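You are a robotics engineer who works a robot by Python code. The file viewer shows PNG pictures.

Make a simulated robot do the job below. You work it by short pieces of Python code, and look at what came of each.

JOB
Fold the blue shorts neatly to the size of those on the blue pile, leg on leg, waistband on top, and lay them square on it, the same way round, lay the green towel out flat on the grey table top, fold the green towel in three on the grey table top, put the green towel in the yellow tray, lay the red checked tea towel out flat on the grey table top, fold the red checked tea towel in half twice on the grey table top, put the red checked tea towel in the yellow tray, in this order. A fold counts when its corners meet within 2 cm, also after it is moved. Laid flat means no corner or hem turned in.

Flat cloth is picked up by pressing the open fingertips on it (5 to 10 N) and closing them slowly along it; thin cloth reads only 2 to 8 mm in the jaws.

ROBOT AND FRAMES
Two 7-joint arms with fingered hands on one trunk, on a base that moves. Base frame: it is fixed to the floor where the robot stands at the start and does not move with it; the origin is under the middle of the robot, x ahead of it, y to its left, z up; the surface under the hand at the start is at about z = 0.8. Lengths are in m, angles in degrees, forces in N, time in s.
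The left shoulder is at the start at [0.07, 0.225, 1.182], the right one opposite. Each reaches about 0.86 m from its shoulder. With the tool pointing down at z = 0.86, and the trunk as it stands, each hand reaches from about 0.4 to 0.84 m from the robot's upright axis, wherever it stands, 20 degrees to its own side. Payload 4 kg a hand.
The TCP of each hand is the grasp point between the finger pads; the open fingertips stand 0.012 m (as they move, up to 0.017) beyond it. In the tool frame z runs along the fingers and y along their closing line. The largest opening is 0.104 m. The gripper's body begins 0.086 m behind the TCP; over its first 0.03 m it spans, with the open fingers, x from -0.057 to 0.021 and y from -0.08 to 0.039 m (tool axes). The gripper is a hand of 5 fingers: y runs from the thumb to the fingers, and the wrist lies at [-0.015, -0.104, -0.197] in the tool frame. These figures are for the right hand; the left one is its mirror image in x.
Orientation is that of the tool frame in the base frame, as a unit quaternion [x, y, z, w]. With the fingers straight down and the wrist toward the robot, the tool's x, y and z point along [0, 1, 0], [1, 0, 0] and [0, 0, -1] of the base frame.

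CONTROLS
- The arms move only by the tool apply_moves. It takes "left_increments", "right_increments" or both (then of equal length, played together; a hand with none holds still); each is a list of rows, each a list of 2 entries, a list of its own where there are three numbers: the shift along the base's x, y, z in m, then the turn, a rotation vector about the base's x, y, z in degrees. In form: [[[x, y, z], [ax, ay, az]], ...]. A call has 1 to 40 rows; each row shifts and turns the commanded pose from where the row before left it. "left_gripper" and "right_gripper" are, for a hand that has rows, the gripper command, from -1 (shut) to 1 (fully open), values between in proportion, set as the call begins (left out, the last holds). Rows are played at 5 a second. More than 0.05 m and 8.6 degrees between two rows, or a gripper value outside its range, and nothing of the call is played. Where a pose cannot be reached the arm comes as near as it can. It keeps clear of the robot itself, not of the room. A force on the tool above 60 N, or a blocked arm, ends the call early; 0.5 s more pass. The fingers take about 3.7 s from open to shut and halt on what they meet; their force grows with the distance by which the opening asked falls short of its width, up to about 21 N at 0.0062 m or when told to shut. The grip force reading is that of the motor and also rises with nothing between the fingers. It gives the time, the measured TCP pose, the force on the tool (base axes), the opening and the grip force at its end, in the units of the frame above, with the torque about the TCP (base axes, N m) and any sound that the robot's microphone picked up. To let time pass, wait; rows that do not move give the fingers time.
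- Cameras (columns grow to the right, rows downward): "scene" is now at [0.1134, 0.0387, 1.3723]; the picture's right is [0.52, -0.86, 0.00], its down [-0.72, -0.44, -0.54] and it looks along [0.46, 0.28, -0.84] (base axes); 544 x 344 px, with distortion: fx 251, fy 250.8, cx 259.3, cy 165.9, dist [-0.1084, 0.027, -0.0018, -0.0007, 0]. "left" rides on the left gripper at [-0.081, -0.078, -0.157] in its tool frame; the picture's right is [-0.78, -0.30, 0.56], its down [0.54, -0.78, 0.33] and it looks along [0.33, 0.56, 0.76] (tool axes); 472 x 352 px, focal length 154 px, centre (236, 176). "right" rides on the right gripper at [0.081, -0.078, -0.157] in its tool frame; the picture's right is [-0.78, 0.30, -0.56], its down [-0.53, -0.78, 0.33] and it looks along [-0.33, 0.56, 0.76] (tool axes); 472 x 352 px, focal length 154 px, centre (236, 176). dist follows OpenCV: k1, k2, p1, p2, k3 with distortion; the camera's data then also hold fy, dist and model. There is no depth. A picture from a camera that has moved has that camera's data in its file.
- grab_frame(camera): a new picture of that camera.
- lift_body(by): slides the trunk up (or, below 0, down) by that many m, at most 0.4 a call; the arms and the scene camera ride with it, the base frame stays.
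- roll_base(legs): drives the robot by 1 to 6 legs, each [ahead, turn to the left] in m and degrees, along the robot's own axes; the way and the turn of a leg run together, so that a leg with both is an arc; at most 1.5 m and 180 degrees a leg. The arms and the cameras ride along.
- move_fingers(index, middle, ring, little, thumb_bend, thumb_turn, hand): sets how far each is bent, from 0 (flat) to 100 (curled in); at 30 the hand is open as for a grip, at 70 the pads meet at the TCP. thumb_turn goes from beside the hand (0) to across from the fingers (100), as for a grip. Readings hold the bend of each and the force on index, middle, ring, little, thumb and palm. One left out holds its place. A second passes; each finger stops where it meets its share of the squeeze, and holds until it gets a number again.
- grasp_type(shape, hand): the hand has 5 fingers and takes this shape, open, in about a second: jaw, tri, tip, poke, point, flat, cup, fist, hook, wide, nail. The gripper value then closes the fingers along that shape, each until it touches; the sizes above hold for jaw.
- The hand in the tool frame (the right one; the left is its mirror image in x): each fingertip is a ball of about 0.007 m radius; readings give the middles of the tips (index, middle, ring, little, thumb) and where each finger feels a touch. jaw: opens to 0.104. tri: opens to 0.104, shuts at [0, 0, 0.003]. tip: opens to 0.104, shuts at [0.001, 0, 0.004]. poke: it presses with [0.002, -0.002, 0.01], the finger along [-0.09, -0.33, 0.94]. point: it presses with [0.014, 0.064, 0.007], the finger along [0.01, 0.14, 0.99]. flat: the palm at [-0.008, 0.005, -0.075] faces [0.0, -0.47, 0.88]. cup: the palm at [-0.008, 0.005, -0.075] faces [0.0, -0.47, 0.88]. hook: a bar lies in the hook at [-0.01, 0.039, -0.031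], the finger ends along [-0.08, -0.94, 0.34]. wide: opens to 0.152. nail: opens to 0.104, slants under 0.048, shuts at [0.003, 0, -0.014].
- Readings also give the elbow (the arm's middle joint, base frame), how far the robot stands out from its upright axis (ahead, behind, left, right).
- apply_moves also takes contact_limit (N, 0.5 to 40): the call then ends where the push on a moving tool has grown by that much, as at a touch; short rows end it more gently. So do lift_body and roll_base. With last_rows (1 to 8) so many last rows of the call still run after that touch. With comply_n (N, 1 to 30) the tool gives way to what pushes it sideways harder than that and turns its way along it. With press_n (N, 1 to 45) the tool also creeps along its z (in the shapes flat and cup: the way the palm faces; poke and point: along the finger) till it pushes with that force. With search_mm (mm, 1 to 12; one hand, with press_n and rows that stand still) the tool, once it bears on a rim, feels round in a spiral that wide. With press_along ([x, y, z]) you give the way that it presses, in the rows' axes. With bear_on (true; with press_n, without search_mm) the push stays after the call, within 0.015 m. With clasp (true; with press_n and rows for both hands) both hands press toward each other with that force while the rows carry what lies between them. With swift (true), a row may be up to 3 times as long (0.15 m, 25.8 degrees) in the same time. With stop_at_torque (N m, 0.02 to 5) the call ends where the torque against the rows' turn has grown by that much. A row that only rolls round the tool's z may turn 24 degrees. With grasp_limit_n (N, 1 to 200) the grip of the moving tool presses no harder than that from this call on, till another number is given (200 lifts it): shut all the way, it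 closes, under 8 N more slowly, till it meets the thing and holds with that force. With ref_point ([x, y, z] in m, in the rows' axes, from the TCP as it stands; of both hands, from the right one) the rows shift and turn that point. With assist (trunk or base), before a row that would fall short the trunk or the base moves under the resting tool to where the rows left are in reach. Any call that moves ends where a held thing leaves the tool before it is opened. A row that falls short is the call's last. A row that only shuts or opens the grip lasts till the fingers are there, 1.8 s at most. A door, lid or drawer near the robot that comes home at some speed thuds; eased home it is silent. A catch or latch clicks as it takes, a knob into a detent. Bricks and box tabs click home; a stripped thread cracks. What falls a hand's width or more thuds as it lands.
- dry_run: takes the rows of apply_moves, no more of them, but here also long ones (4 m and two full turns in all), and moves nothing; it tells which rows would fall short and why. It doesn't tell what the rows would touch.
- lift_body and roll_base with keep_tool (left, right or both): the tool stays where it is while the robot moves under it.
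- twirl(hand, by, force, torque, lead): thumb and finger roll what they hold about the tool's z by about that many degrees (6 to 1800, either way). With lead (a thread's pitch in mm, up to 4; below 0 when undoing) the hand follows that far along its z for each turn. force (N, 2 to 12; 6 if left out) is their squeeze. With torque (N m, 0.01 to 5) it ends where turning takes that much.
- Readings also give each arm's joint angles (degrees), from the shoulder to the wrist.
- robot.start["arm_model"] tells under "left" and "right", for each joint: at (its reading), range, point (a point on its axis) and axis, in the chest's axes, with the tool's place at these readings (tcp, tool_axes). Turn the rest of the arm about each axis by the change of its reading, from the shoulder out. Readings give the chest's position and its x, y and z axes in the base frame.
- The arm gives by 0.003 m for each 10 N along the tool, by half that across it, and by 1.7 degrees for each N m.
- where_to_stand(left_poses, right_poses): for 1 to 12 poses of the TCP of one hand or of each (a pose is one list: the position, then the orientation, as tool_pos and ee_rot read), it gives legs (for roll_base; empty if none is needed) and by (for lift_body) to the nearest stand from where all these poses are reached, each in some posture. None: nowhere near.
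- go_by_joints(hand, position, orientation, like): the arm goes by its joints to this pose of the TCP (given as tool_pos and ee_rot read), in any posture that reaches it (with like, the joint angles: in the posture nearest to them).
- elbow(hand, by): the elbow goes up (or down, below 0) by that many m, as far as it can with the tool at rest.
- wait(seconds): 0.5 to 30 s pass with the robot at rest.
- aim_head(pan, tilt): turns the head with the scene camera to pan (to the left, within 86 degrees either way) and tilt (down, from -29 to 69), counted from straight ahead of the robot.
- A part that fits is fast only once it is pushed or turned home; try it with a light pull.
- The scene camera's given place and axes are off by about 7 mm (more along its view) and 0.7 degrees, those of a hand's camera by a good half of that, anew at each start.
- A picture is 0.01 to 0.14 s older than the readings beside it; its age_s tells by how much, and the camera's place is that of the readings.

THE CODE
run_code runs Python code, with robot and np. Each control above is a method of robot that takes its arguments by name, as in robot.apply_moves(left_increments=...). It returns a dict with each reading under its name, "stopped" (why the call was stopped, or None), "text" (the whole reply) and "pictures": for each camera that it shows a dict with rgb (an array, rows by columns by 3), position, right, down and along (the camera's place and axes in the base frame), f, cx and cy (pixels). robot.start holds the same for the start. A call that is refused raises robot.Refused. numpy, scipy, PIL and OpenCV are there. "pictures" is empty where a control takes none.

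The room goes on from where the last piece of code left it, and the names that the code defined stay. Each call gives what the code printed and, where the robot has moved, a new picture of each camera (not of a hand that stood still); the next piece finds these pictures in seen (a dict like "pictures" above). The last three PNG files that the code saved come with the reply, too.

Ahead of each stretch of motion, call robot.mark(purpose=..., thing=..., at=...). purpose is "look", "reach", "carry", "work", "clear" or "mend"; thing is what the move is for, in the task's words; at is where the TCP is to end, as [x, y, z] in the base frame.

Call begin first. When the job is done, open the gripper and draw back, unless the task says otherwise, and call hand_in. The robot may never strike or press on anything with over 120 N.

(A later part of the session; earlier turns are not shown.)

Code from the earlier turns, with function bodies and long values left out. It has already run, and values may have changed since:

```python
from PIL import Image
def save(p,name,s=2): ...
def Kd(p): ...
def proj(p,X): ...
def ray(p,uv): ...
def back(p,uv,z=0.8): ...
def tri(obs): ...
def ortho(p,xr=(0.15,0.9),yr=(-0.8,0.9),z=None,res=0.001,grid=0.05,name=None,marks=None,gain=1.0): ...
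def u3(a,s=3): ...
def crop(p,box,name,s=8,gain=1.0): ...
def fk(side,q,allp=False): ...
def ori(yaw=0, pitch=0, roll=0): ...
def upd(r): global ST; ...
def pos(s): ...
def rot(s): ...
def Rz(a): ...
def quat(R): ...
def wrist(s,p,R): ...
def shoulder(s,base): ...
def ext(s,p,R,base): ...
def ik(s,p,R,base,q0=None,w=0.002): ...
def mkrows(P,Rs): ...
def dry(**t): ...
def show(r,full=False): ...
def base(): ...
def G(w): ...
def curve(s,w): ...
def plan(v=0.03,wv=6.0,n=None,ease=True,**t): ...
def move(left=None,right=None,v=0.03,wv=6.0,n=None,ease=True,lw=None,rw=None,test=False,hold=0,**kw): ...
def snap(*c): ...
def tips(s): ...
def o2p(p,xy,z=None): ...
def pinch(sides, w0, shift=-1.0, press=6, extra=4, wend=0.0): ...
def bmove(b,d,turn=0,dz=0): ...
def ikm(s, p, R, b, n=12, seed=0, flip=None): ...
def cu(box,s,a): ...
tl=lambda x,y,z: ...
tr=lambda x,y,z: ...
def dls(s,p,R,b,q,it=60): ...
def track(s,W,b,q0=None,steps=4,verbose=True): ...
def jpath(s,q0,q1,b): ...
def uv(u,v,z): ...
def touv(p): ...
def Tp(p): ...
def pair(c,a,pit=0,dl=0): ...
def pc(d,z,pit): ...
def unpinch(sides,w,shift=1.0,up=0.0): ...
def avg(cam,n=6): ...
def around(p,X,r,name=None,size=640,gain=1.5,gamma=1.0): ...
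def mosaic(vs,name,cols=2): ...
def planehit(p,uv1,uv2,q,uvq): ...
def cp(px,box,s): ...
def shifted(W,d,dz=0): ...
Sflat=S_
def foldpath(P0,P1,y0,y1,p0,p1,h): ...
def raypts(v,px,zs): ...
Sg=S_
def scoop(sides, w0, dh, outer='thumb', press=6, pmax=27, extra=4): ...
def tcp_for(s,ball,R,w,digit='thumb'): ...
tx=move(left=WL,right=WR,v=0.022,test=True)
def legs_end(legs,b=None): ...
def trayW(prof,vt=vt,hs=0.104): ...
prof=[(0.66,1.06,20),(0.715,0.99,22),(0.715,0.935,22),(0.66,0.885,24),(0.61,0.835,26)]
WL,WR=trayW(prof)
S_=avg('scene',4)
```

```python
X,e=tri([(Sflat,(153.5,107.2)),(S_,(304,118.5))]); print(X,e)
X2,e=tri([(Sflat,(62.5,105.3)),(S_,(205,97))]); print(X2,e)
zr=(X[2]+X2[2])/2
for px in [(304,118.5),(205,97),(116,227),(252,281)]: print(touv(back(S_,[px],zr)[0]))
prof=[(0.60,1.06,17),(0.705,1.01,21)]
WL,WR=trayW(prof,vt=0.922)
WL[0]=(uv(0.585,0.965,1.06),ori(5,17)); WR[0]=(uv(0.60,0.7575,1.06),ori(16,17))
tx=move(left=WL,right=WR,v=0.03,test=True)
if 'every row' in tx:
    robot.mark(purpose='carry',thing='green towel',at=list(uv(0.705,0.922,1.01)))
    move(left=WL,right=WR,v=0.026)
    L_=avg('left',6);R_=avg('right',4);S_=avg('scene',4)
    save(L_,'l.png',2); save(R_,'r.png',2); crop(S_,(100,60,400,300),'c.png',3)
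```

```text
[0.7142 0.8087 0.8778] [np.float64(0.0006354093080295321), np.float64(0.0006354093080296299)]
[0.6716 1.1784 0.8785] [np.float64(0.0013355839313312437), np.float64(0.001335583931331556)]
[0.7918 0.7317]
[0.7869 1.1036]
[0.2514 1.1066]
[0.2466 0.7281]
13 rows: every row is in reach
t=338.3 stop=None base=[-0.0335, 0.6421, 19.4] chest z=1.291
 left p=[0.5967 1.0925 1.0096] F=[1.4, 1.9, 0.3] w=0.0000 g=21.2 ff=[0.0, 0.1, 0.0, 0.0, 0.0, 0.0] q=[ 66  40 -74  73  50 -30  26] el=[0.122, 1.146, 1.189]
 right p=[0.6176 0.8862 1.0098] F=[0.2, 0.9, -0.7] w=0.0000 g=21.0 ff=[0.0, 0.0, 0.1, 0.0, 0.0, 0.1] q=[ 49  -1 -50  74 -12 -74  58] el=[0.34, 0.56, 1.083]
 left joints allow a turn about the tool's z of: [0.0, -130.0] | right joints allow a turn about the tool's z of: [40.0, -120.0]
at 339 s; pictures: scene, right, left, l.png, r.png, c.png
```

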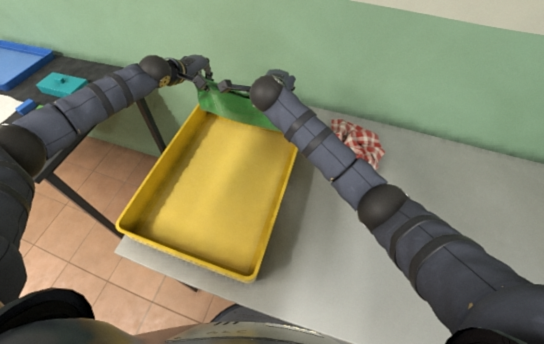

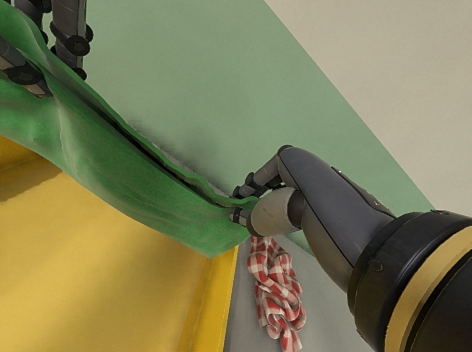

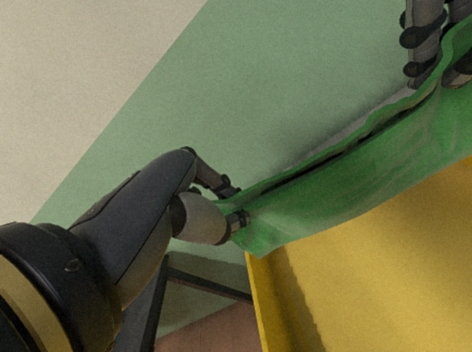

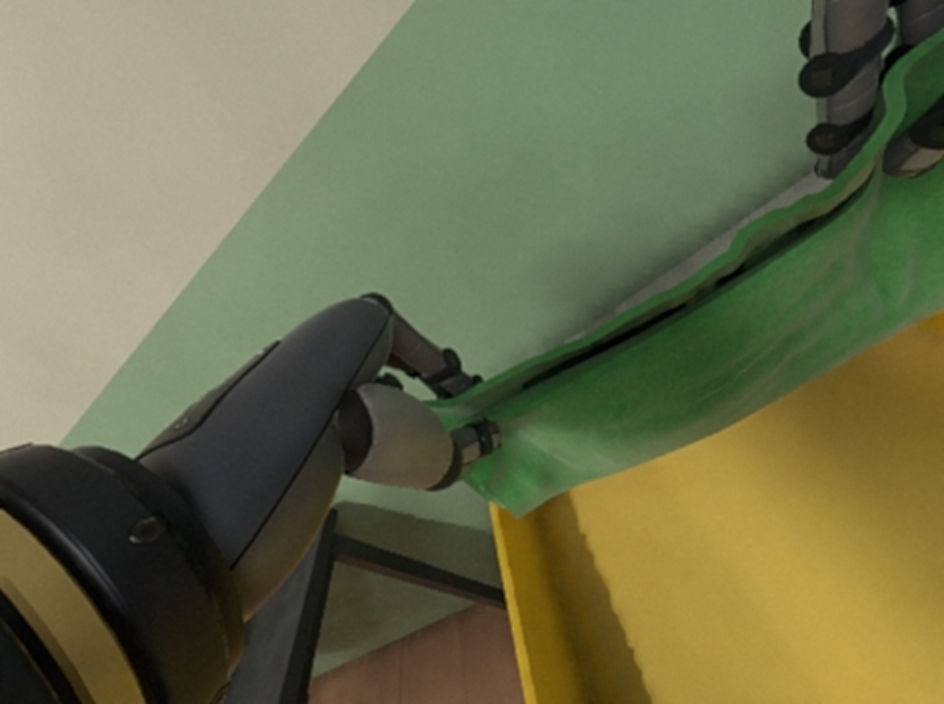

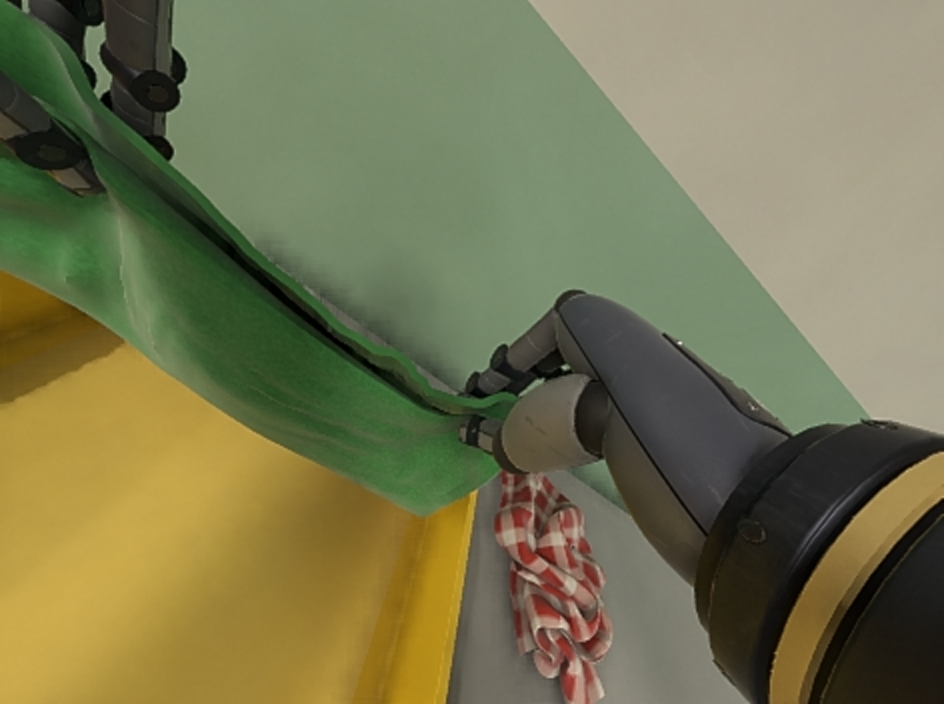

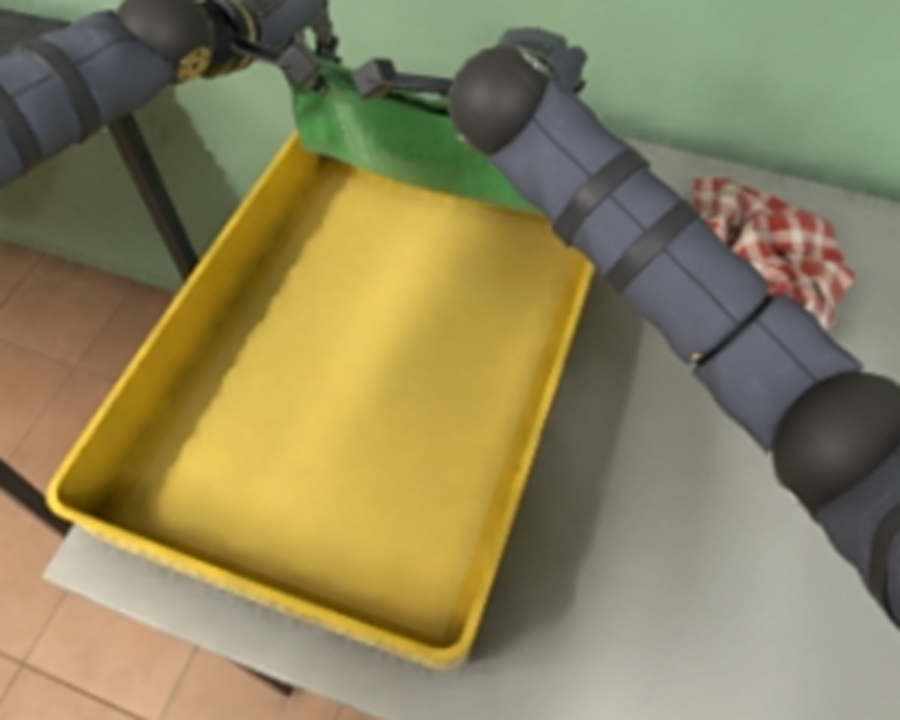

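```python
X,e=tri([(L_,(260.5,258)),(S_,(100+303/3,60+148/3))]); print(touv(X),X[2],e)
Xr=back(R_,[(211.5,258)],X[2])[0]; print(touv(Xr))
print('rim L',touv(back(L_,[(498/2,520/2),(535/2,690/2)],0.878)))
print('rim R',touv(back(R_,[(470/2,520/2),(447/2,690/2)],0.878)))
```

```text
[0.6804 1.0584] 0.9223459490384683 [np.float64(9.854092858277346e-05), np.float64(9.854092858289298e-05)]
[0.6801 0.787 ]
rim L [[0.7113 1.1041]
 [0.6037 1.1028]]
rim R [[0.7231 0.7154]
 [0.6099 0.7123]]
at 339 s; pictures: none, as the robot has not moved
```

```python
prof=[(0.738,0.965,30),(0.735,0.922,35),(0.705,0.895,36),(0.668,0.868,36),(0.642,0.842,36)]
WL,WR=trayW(prof,vt=0.914)
tx=move(left=WL,right=WR,v=0.016,test=True)
if 'every row' in tx:
    robot.mark(purpose='carry',thing='green towel',at=list(uv(0.642,0.914,0.842)))
    move(left=WL,right=WR,v=0.016)
    L_=avg('left',6);R_=avg('right',4);S_=avg('scene',4)
    c=(pos('left')+pos('right'))/2+[0,0,-0.01]
    V=[around(L_,c+[0,0.06,0],0.13,size=700,gain=1.8),around(R_,c+[0,-0.06,0],0.13,size=700,gain=1.8)]
    mosaic(V,'m1.png'); crop(S_,(150,70,330,200),'c.png',5)
```

```text
16 rows: every row is in reach
t=342.2 stop=None base=[-0.0335, 0.6421, 19.4] chest z=1.291
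 left p=[0.5347 1.0782 0.8418] F=[0.9, 0.1, 0.6] w=0.0000 g=21.1 ff=[0.1, 0.0, 0.0, 0.0, 0.0, 0.0] q=[ 27  31 -41  67  18  -2  24] el=[0.04, 1.075, 1.039]
 right p=[0.5563 0.8713 0.842 ] F=[-1.2, 3.1, -1.5] w=0.0000 g=20.9 ff=[0.0, 0.0, 0.1, 0.0, 0.0, 0.0] q=[ 30  -1 -62  63 -50 -60  92] el=[0.264, 0.533, 1.012]
 left joints allow a turn about the tool's z of: [290.0, -40.0] | right joints allow a turn about the tool's z of: [20.0, -110.0]
at 342 s; pictures: scene, right, left, m1.png, c.png
```

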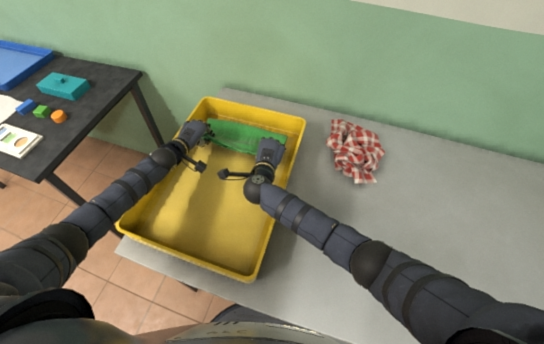

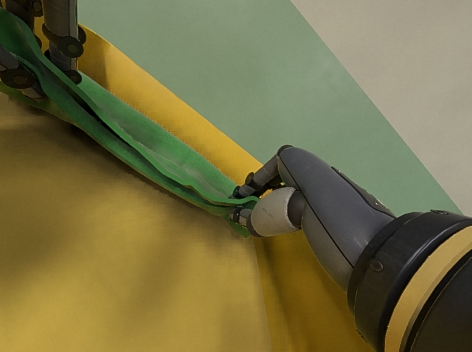

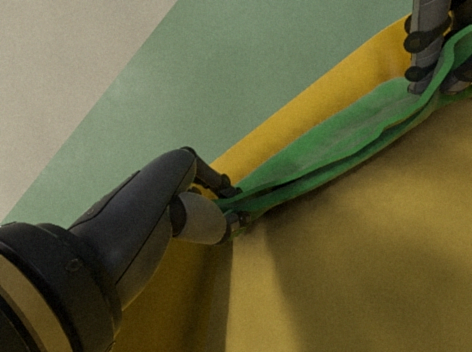

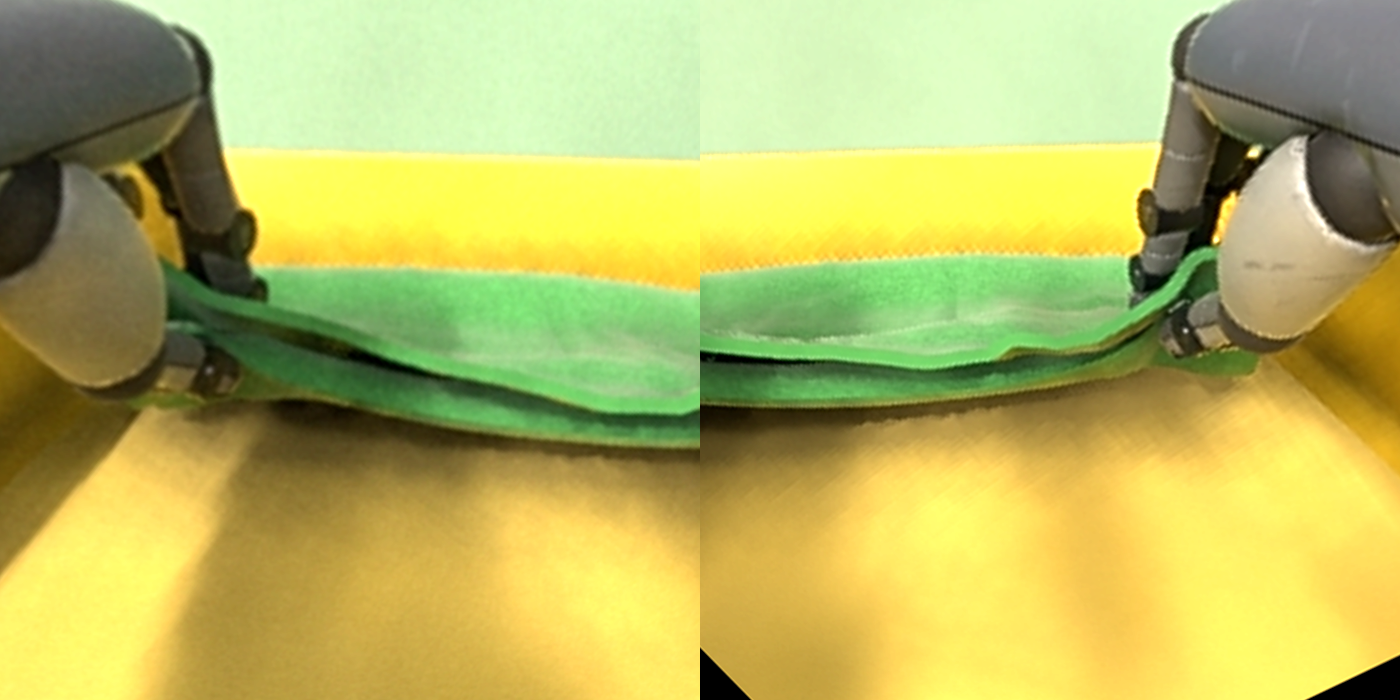

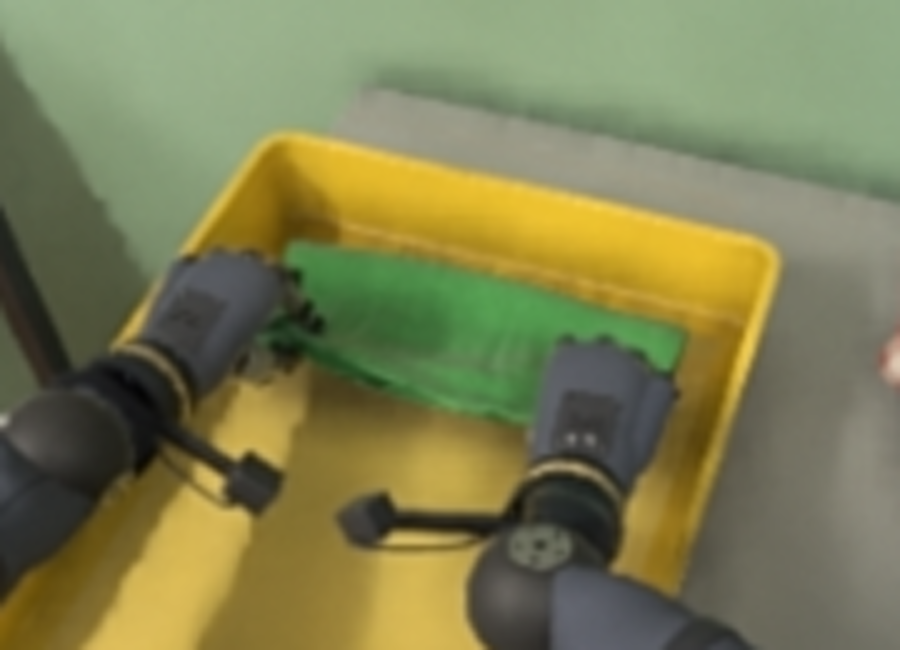

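```python
WL,WR=trayW([(0.633,0.828,38)],vt=0.914,hs=0.1045)
robot.mark(purpose='carry',thing='green towel',at=list(uv(0.633,0.914,0.828)))
move(left=WL,right=WR,v=0.008,ease=False)
robot.mark(purpose='clear',thing='green towel',at=list(uv(0.57,0.914,0.89)))
unpinch(['left','right'],0.036,shift=0.5,up=0.011)
WL,WR=trayW([(0.605,0.841,38),(0.578,0.852,30),(0.57,0.89,15)],vt=0.914,hs=0.1045)
tx=move(left=WL,right=WR,v=0.012,test=True)
if 'every row' in tx:
    move(left=WL,right=WR,v=0.012)
    L_=avg('left',6);R_=avg('right',4);S_=avg('scene',6)
    V=[around(L_,uv(0.63,1.01,0.815),0.09,size=700,gain=2.0),around(R_,uv(0.63,0.82,0.815),0.09,size=700,gain=2.0)]
    mosaic(V,'m1.png'); crop(S_,(150,70,330,200),'c.png',5)
```

```text
t=343.3 stop=None base=[-0.0335, 0.6421, 19.4] chest z=1.291
 left p=[0.5259 1.0777 0.829 ] F=[0.9, -0.7, 0.1] w=0.0000 g=21.2 ff=[0.0, 0.0, 0.1, 0.0, 0.0, 0.0] q=[ 24  29 -38  65  16   3  22] el=[0.032, 1.064, 1.028]
 right p=[0.547  0.8703 0.8291] F=[0.8, 1.9, 0.4] w=0.0000 g=21.1 ff=[0.0, 0.0, 0.0, 0.0, 0.0, 0.1] q=[ 29  -1 -64  60 -54 -60  97] el=[0.257, 0.534, 1.008]
 left joints allow a turn about the tool's z of: [290.0, -40.0] | right joints allow a turn about the tool's z of: [20.0, -110.0]
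t=344.9 stop=None base=[-0.0335, 0.6421, 19.4] chest z=1.291
 left p=[0.5354 1.0776 0.8392] F=[0.3, 1.1, -0.9] w=0.0369 g=0.1 ff=[0.0, 0.0, 0.1, 0.1, 0.0, 0.0] q=[ 25  29 -39  65  16   2  23] el=[0.038, 1.066, 1.032]
 right p=[0.5558 0.8723 0.8392] F=[-0.4, 1.8, -0.6] w=0.0361 g=0.1 ff=[0.1, 0.0, 0.0, 0.0, 0.0, 0.1] q=[ 30  -1 -63  61 -53 -60  95] el=[0.262, 0.534, 1.011]
 left joints allow a turn about the tool's z of: [290.0, -40.0] | right joints allow a turn about the tool's z of: [20.0, -110.0]
11 rows: every row is in reach
t=348.0 stop=None base=[-0.0335, 0.6421, 19.4] chest z=1.292
 left p=[0.4626 1.0716 0.8897] F=[1.7, 0.7, 1.6] w=0.0369 g=0.2 ff=[0.0, 0.1, 0.1, 0.0, 0.1, 0.0] q=[ 29  45 -45  92  34 -36  23] el=[0.006, 1.134, 1.087]
 right p=[0.4848 0.8632 0.8896] F=[1.2, 1.4, -0.3] w=0.0361 g=0.2 ff=[0.0, 0.0, 0.1, 0.0, 0.1, 0.1] q=[ 28   0 -55  86 -24 -79  65] el=[0.256, 0.524, 1.005]
 left joints allow a turn about the tool's z of: [20.0, -200.0] | right joints allow a turn about the tool's z of: [20.0, -180.0]
at 348 s; pictures: scene, right, left, m1.png, c.png
```

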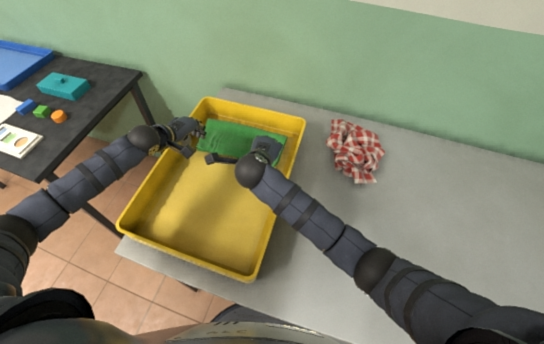

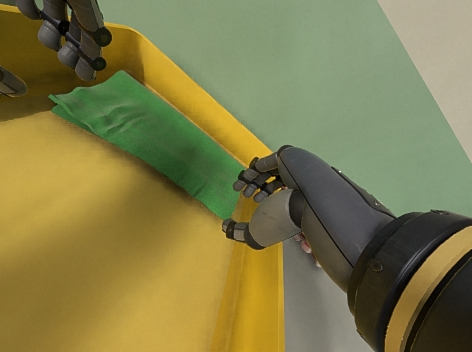

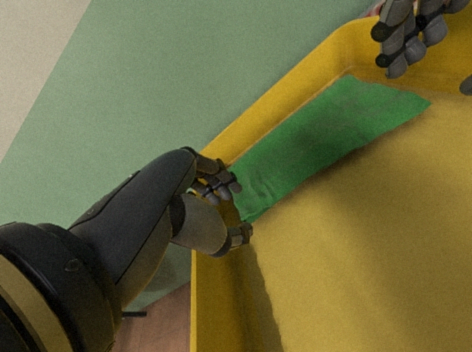

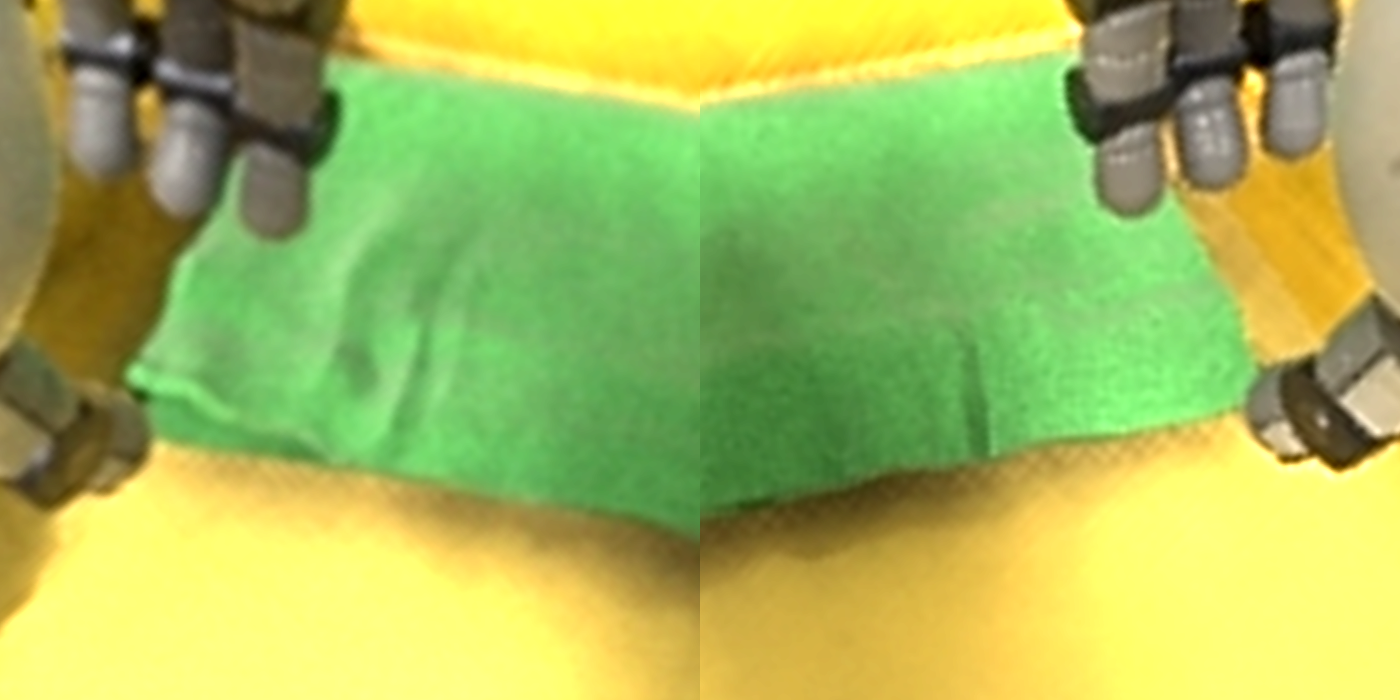

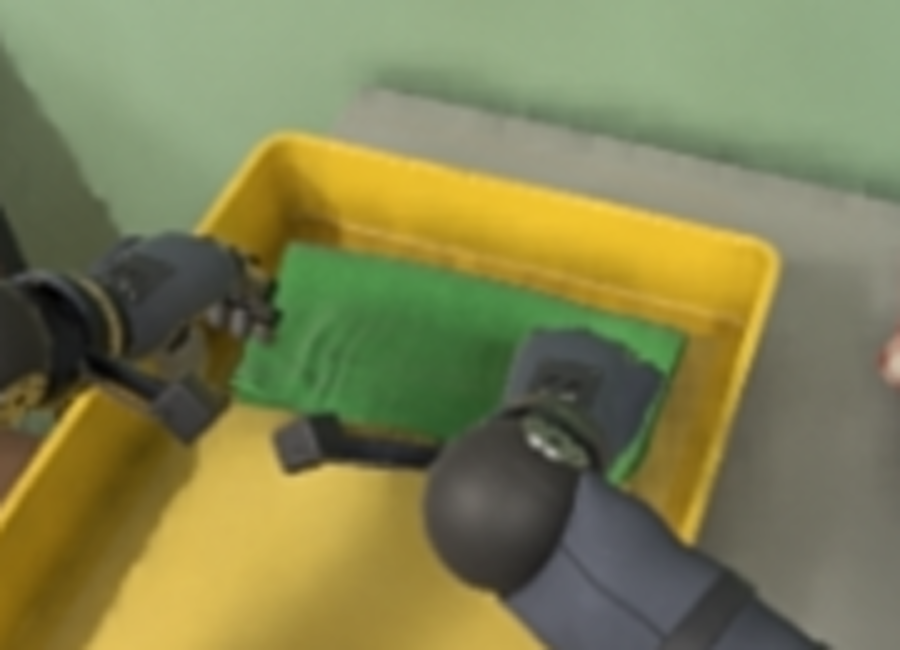

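```python
L_=avg('left',12);R_=avg('right',8);S_=avg('scene',10)
V=[around(L_,uv(0.60,1.055,0.815),0.04,size=600,gain=2.4),around(R_,uv(0.60,1.055,0.815),0.04,size=600,gain=2.2),around(L_,uv(0.59,0.78,0.812),0.05,size=600,gain=2.4),around(R_,uv(0.59,0.78,0.812),0.05,size=600,gain=2.2)]
mosaic(V,'m1.png')
ortho(L_,name='ol.png',xr=(0.42,0.70),yr=(0.78,1.18),res=0.0005,gain=2.0,z=0.812,grid=0.02)
ortho(R_,name='or.png',xr=(0.42,0.70),yr=(0.78,1.18),res=0.0005,gain=2.0,z=0.812,grid=0.02)
Image.fromarray(np.vstack([np.array(Image.open('ol.png')),np.array(Image.open('or.png'))])).save('o.png')
ortho(S_,name='s.png',xr=(0.42,0.70),yr=(0.78,1.18),res=0.0005,gain=1.4,z=0.815,grid=0.02)
```

```text
at 348 s; pictures: or.png, o.png, s.png
```

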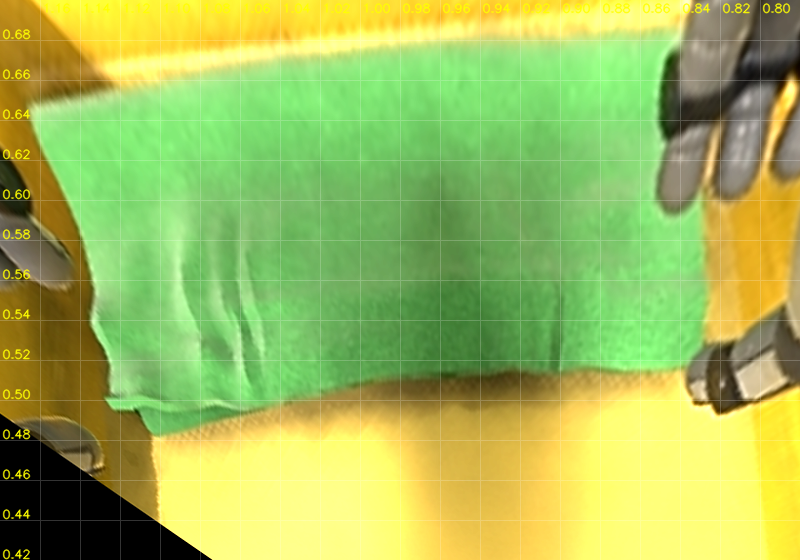

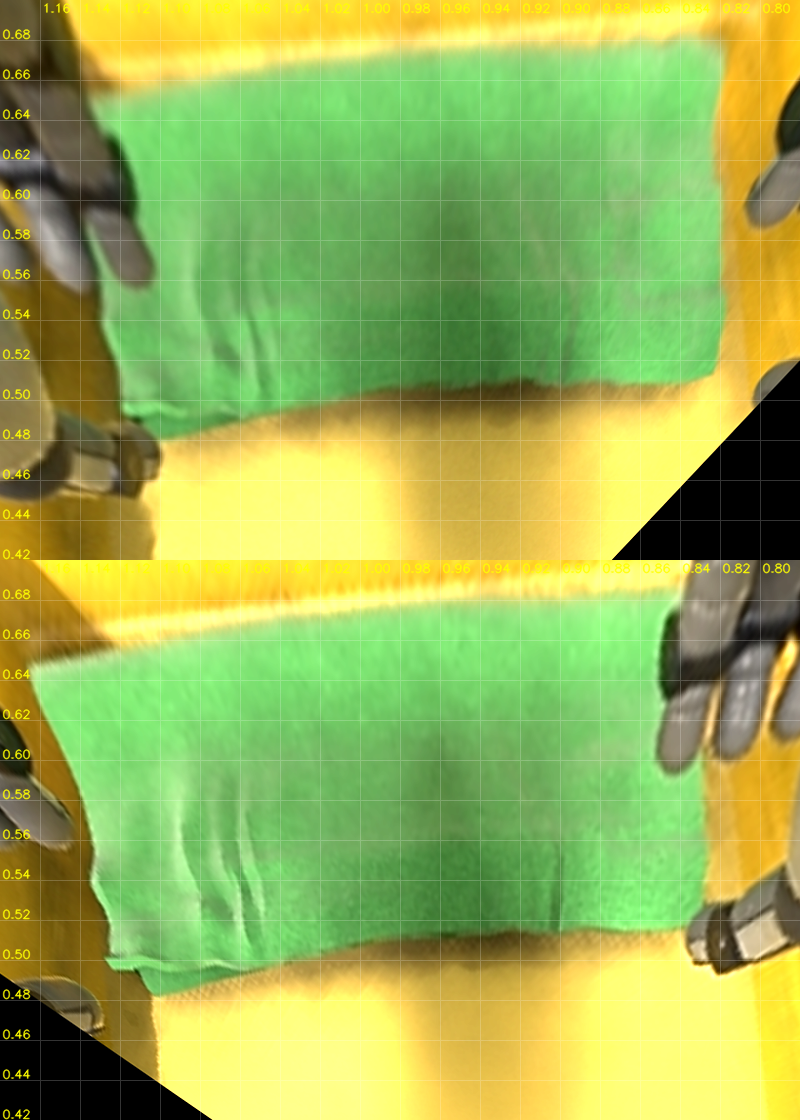

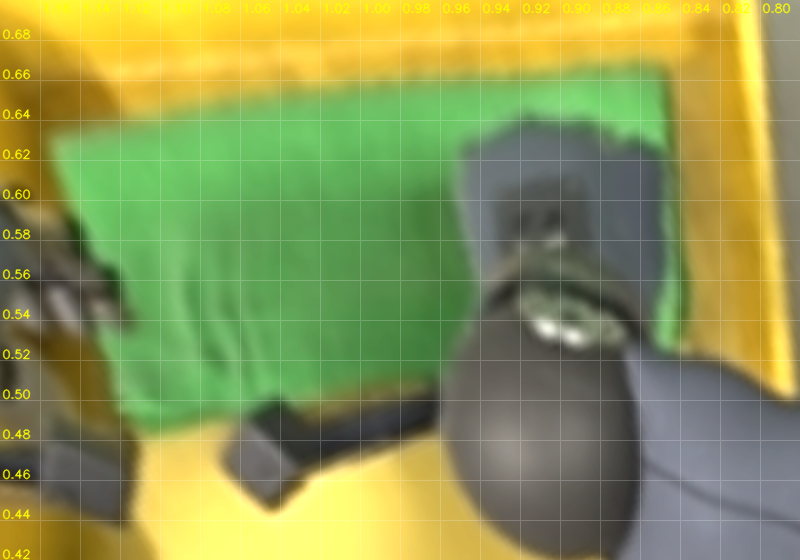

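View m1.png

```text
The path m1.png is not an absolute path, it should start with `/`. Maybe you meant /m1.png?
```

```python
import os; print(os.getcwd()); mosaic(V,'m2.png')
```

```text
/workdir/runs/start0
at 348 s; pictures: m2.png
```

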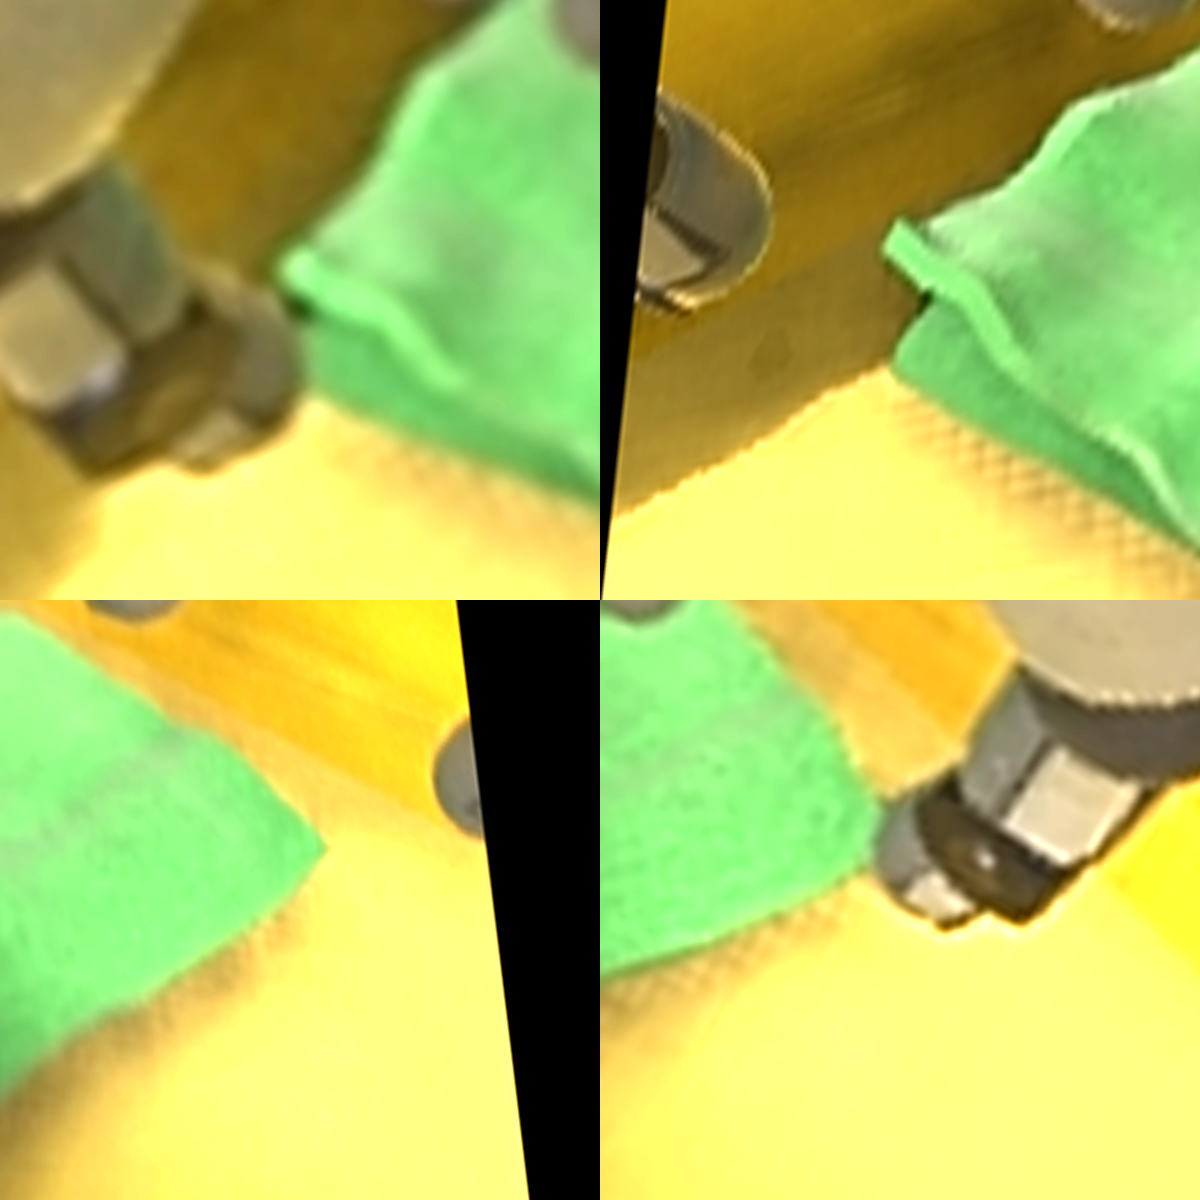

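```python
S_=avg('scene',16); Sr1=S_
ortho(S_,name='o.png',xr=(0.52,0.9),yr=(0.42,0.78),res=0.0004,gain=1.2,z=0.82,grid=0.04)
ortho(Sg,name='s.png',xr=(0.52,0.9),yr=(0.42,0.78),res=0.0004,gain=1.2,z=0.82,grid=0.04)
```

```text
at 348 s; pictures: o.png, s.png
```

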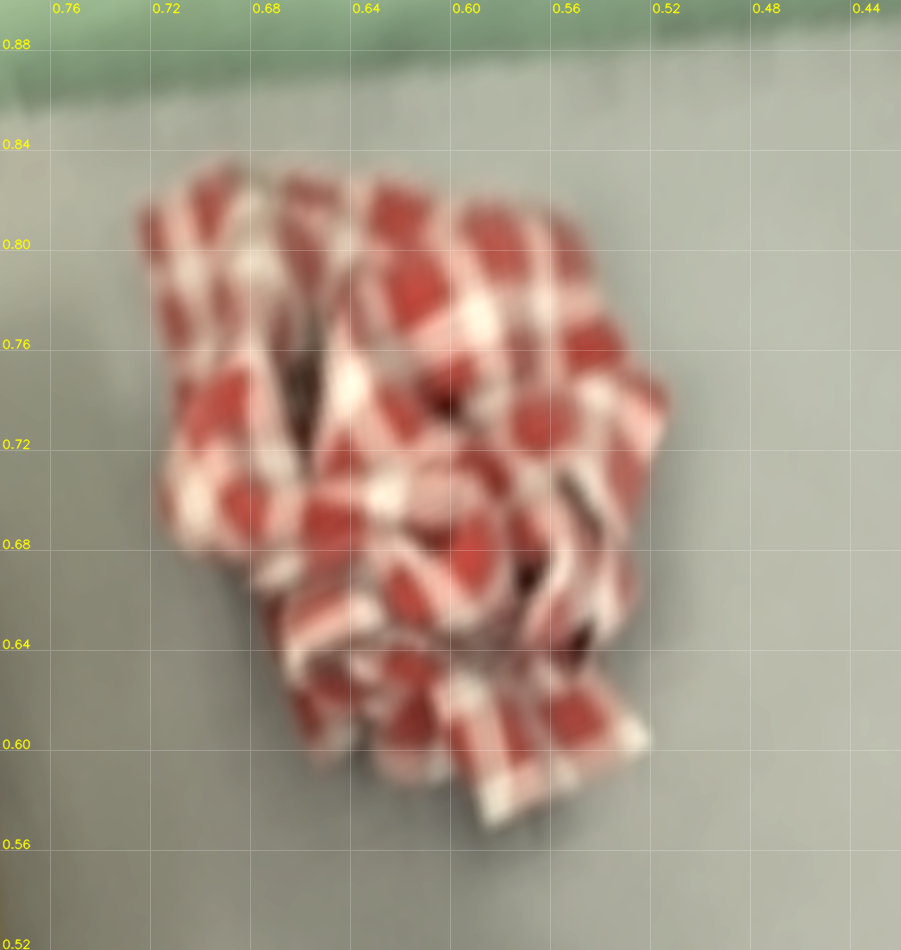

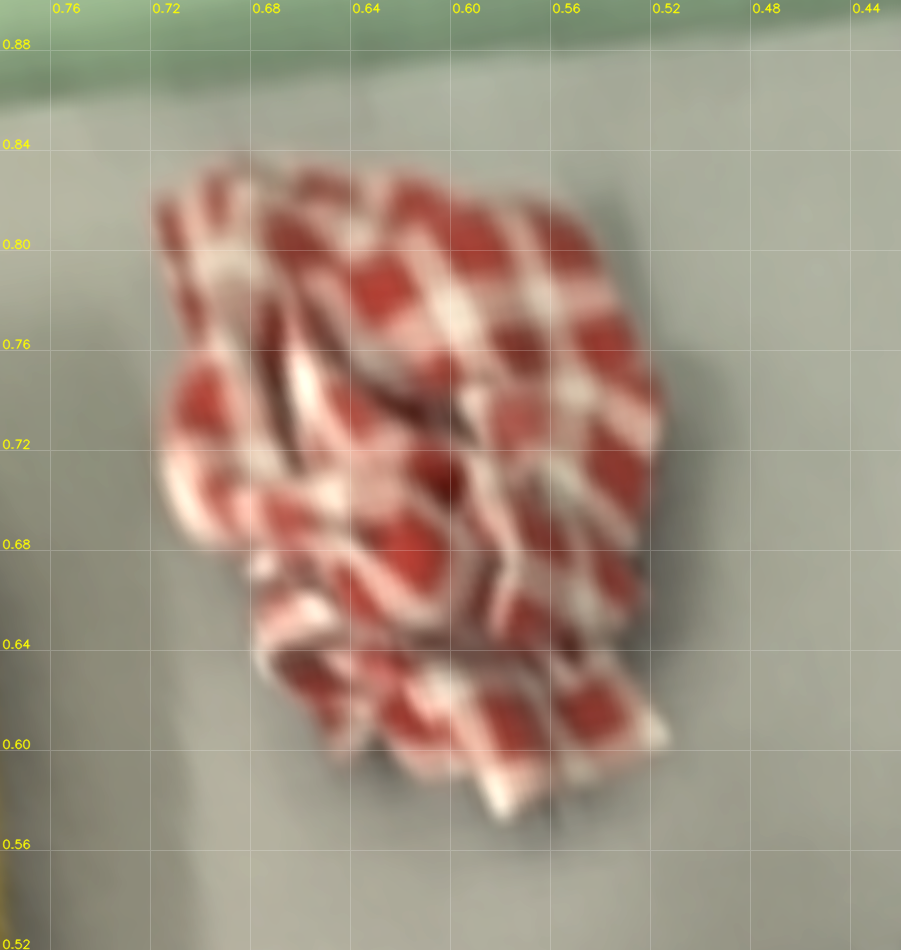

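```python
WR=[((0.48,0.80,0.945),ori(10,12)),((0.52,0.64,0.97),ori(12,8)),((0.565,0.53,0.93),ori(15,5))]
WL=[(uv(0.565,0.985,0.90),ori(2,14)),(uv(0.57,0.89,0.895),ori(5,14)),(uv(0.575,0.815,0.885),ori(8,14))]
tx=move(left=WL,right=WR,v=0.03,test=True)
if 'every row' in tx:
    robot.mark(purpose='reach',thing='red checked tea towel',at=[0.565,0.53,0.93])
    move(left=WL,right=WR,v=0.03,lw=0.03)
    L_=avg('left',12);R_=avg('right',6);S_=avg('scene',8)
    V=[around(L_,uv(0.625,0.78,0.815),0.06,size=700,gain=1.9),around(S_,uv(0.64,0.78,0.815),0.09,size=700,gain=1.5)]
    mosaic(V,'m1.png')
    around(R_,(0.68,0.6,0.82),0.16,size=900,gain=1.5,name='r.png')
```

```text
15 rows: every row is in reach
t=352.2 stop=None base=[-0.0335, 0.6421, 19.4] chest z=1.291
 left p=[0.4894 0.8701 0.8852] F=[0.5, 1.3, 0.0] w=0.0286 g=0.1 ff=[0.0, 0.1, 0.0, 0.0, 0.0, 0.0] q=[ 26  18 -49  98  -2 -61  44] el=[0.07, 1.014, 1.011]
 right p=[0.5653 0.5295 0.9301] F=[0.2, -0.2, -1.0] w=0.0361 g=0.1 ff=[0.0, 0.0, 0.0, 0.0, 0.0, 0.0] q=[ 12  46 -20 113  24 -68  38] el=[0.245, 0.258, 1.064]
 left joints allow a turn about the tool's z of: [210.0, -60.0] | right joints allow a turn about the tool's z of: [110.0, -210.0]
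at 352 s; pictures: scene, right, left, m1.png, r.png
```

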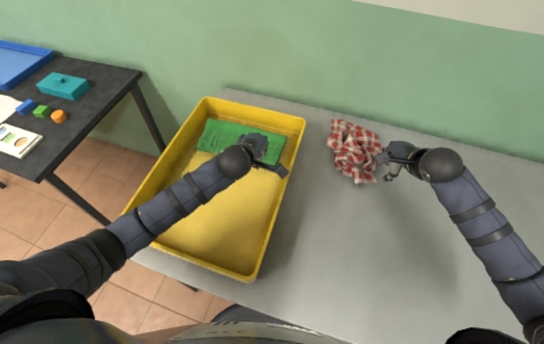

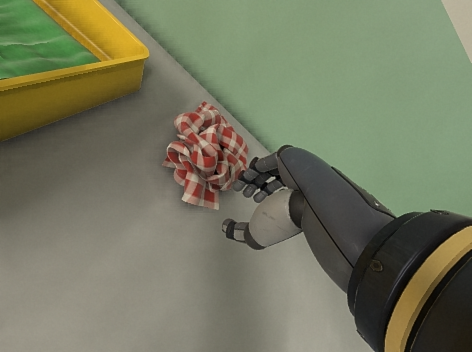

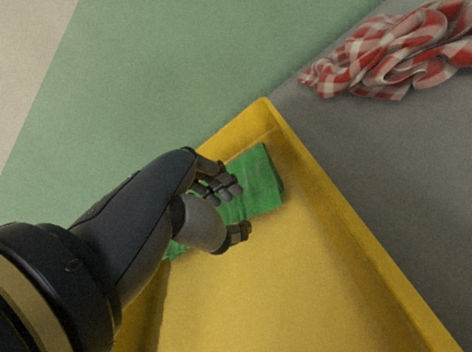

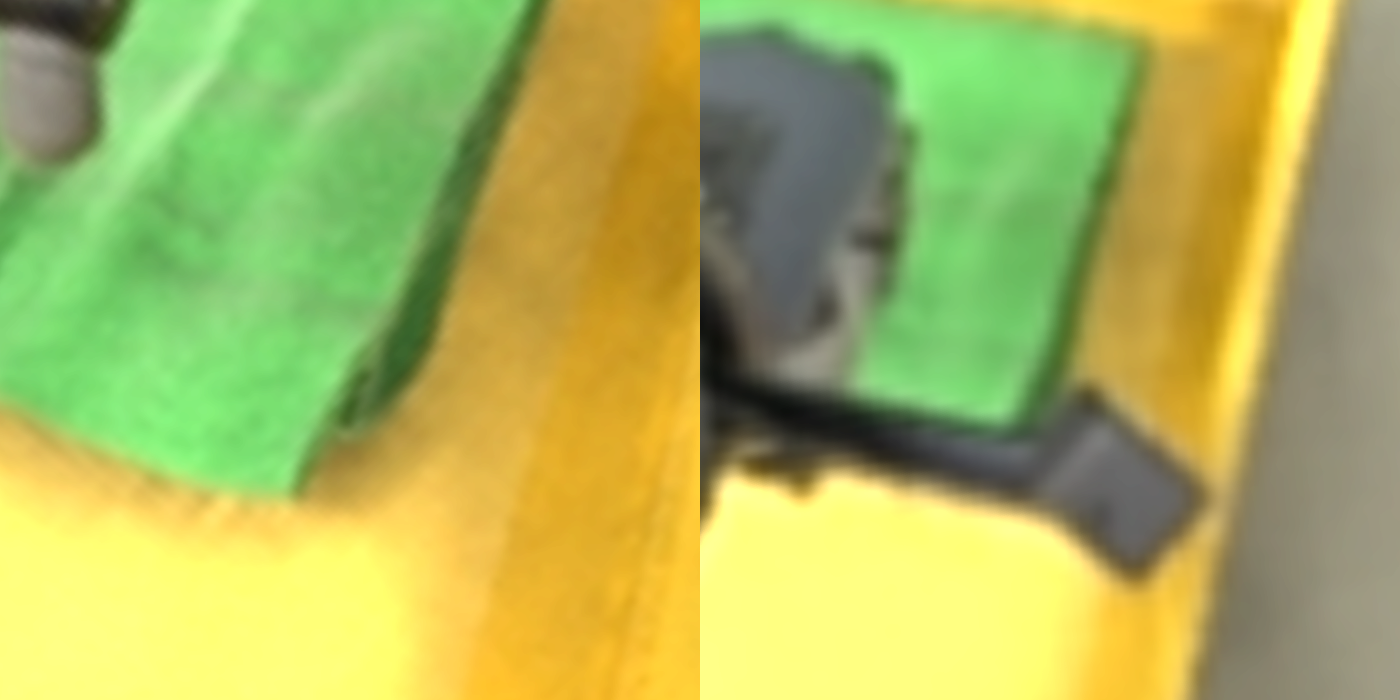

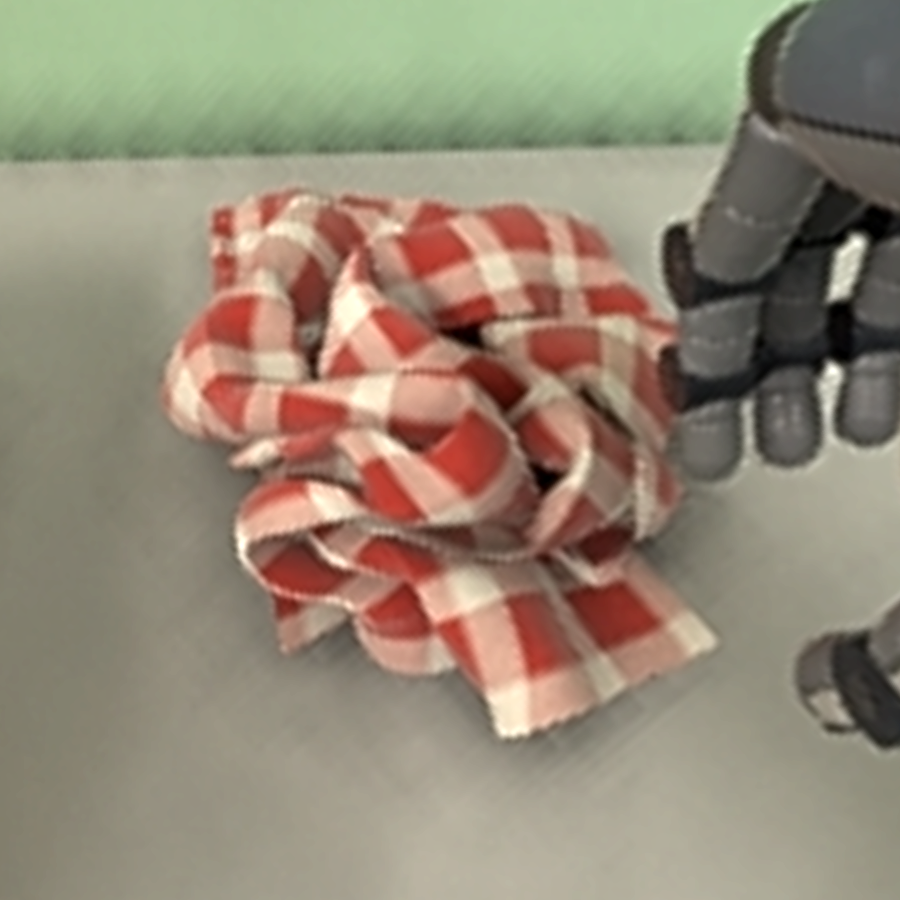

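```python
for z in (0.808,0.812,0.816):
    print(z,[touv(back(V[0],[p],z)[0]).round(4) for p in [(297,493),(347,432),(385,412),(425,370)]])
print(tri([(V[0],(297,493)),(V[1],(322,425))]))
print(touv(L_['position']),L_['position'][2])
around(L_,uv(0.61,0.785,0.812),0.03,size=800,gain=2.2,name='l.png')
```

```text
0.808 [array([0.5989, 0.7813]), array([0.6133, 0.7771]), array([0.6193, 0.7721]), array([0.6302, 0.768 ])]
0.812 [array([0.5964, 0.7804]), array([0.6105, 0.7762]), array([0.6163, 0.7713]), array([0.6271, 0.7673])]
0.816 [array([0.5939, 0.7795]), array([0.6077, 0.7754]), array([0.6134, 0.7706]), array([0.6239, 0.7666])]
(array([0.4726, 0.8184, 0.8923]), [np.float64(0.007900513985546403), np.float64(0.007900513985546052)])
[0.465  0.7314] 1.0191
at 352 s; pictures: l.png
```

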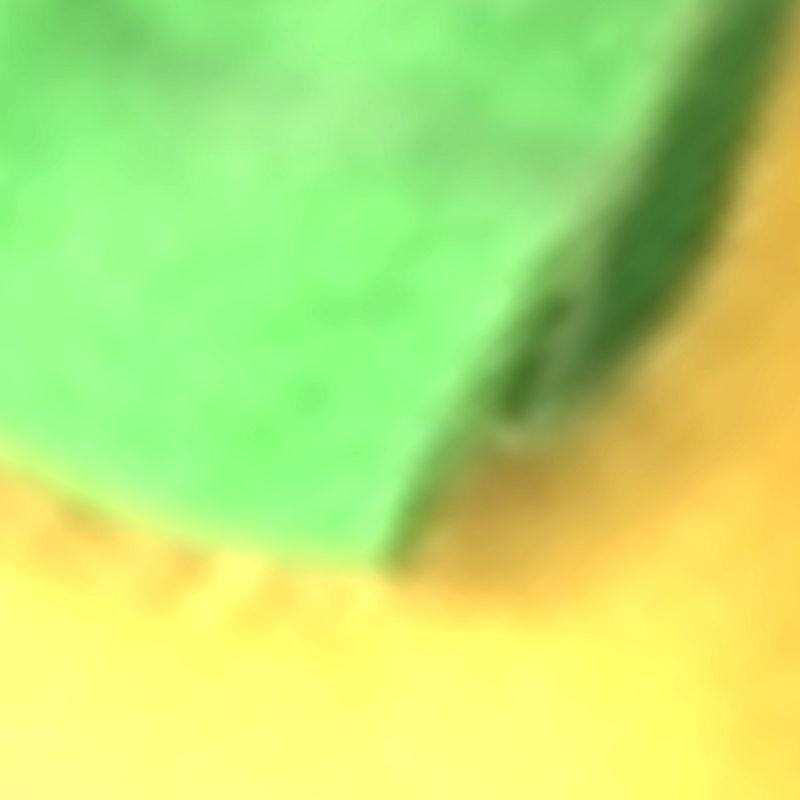

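```python
def campose(s,p,R):
    sx=1 if s=='right' else -1
    o=np.array([0.081*sx,-0.078,-0.157]); r=np.array([-0.78,0.30*sx,-0.56*sx]); d=np.array([-0.53*sx,-0.78,0.33]); a=np.array([-0.33*sx,0.56,0.76])
    return dict(position=np.array(p)+R@o,right=R@r,down=R@d,along=R@a,f=154.,cx=236.,cy=176.)
C=np.array(uv(0.603,0.778,0.813))
for yaw in (-20,-8,6,20,30):
  for p in (0,10):
    c=campose('left',uv(0.727,0.795,0.8285),ori(yaw,p)); print(yaw,p,proj(c,C).round())
print('far crease',[touv(back(S_,[o2p(S_,(0.667,0.86),0.815)],z)[0]) for z in (0.815,0.825)])
WL=[(uv(0.64,0.805,0.875),ori(12,12)),(uv(0.70,0.797,0.85),ori(14,8)),(uv(0.708,0.795,0.8285),ori(14,8)),(uv(0.729,0.795,0.8285),ori(14,8))]
move(left=WL,v=0.02,test=True)
```

```text
-20 0 [[358. 283.]]
-20 10 [[361. 290.]]
-8 0 [[339. 310.]]
-8 10 [[338. 321.]]
6 0 [[309. 331.]]
6 10 [[304. 345.]]
20 0 [[277. 338.]]
20 10 [[268. 353.]]
30 0 [[256. 336.]]
30 10 [[244. 349.]]
far crease [array([0.7514, 0.7876]), array([0.7425, 0.786 ])]
11 rows: every row is in reach
at 352 s; pictures: scene
```

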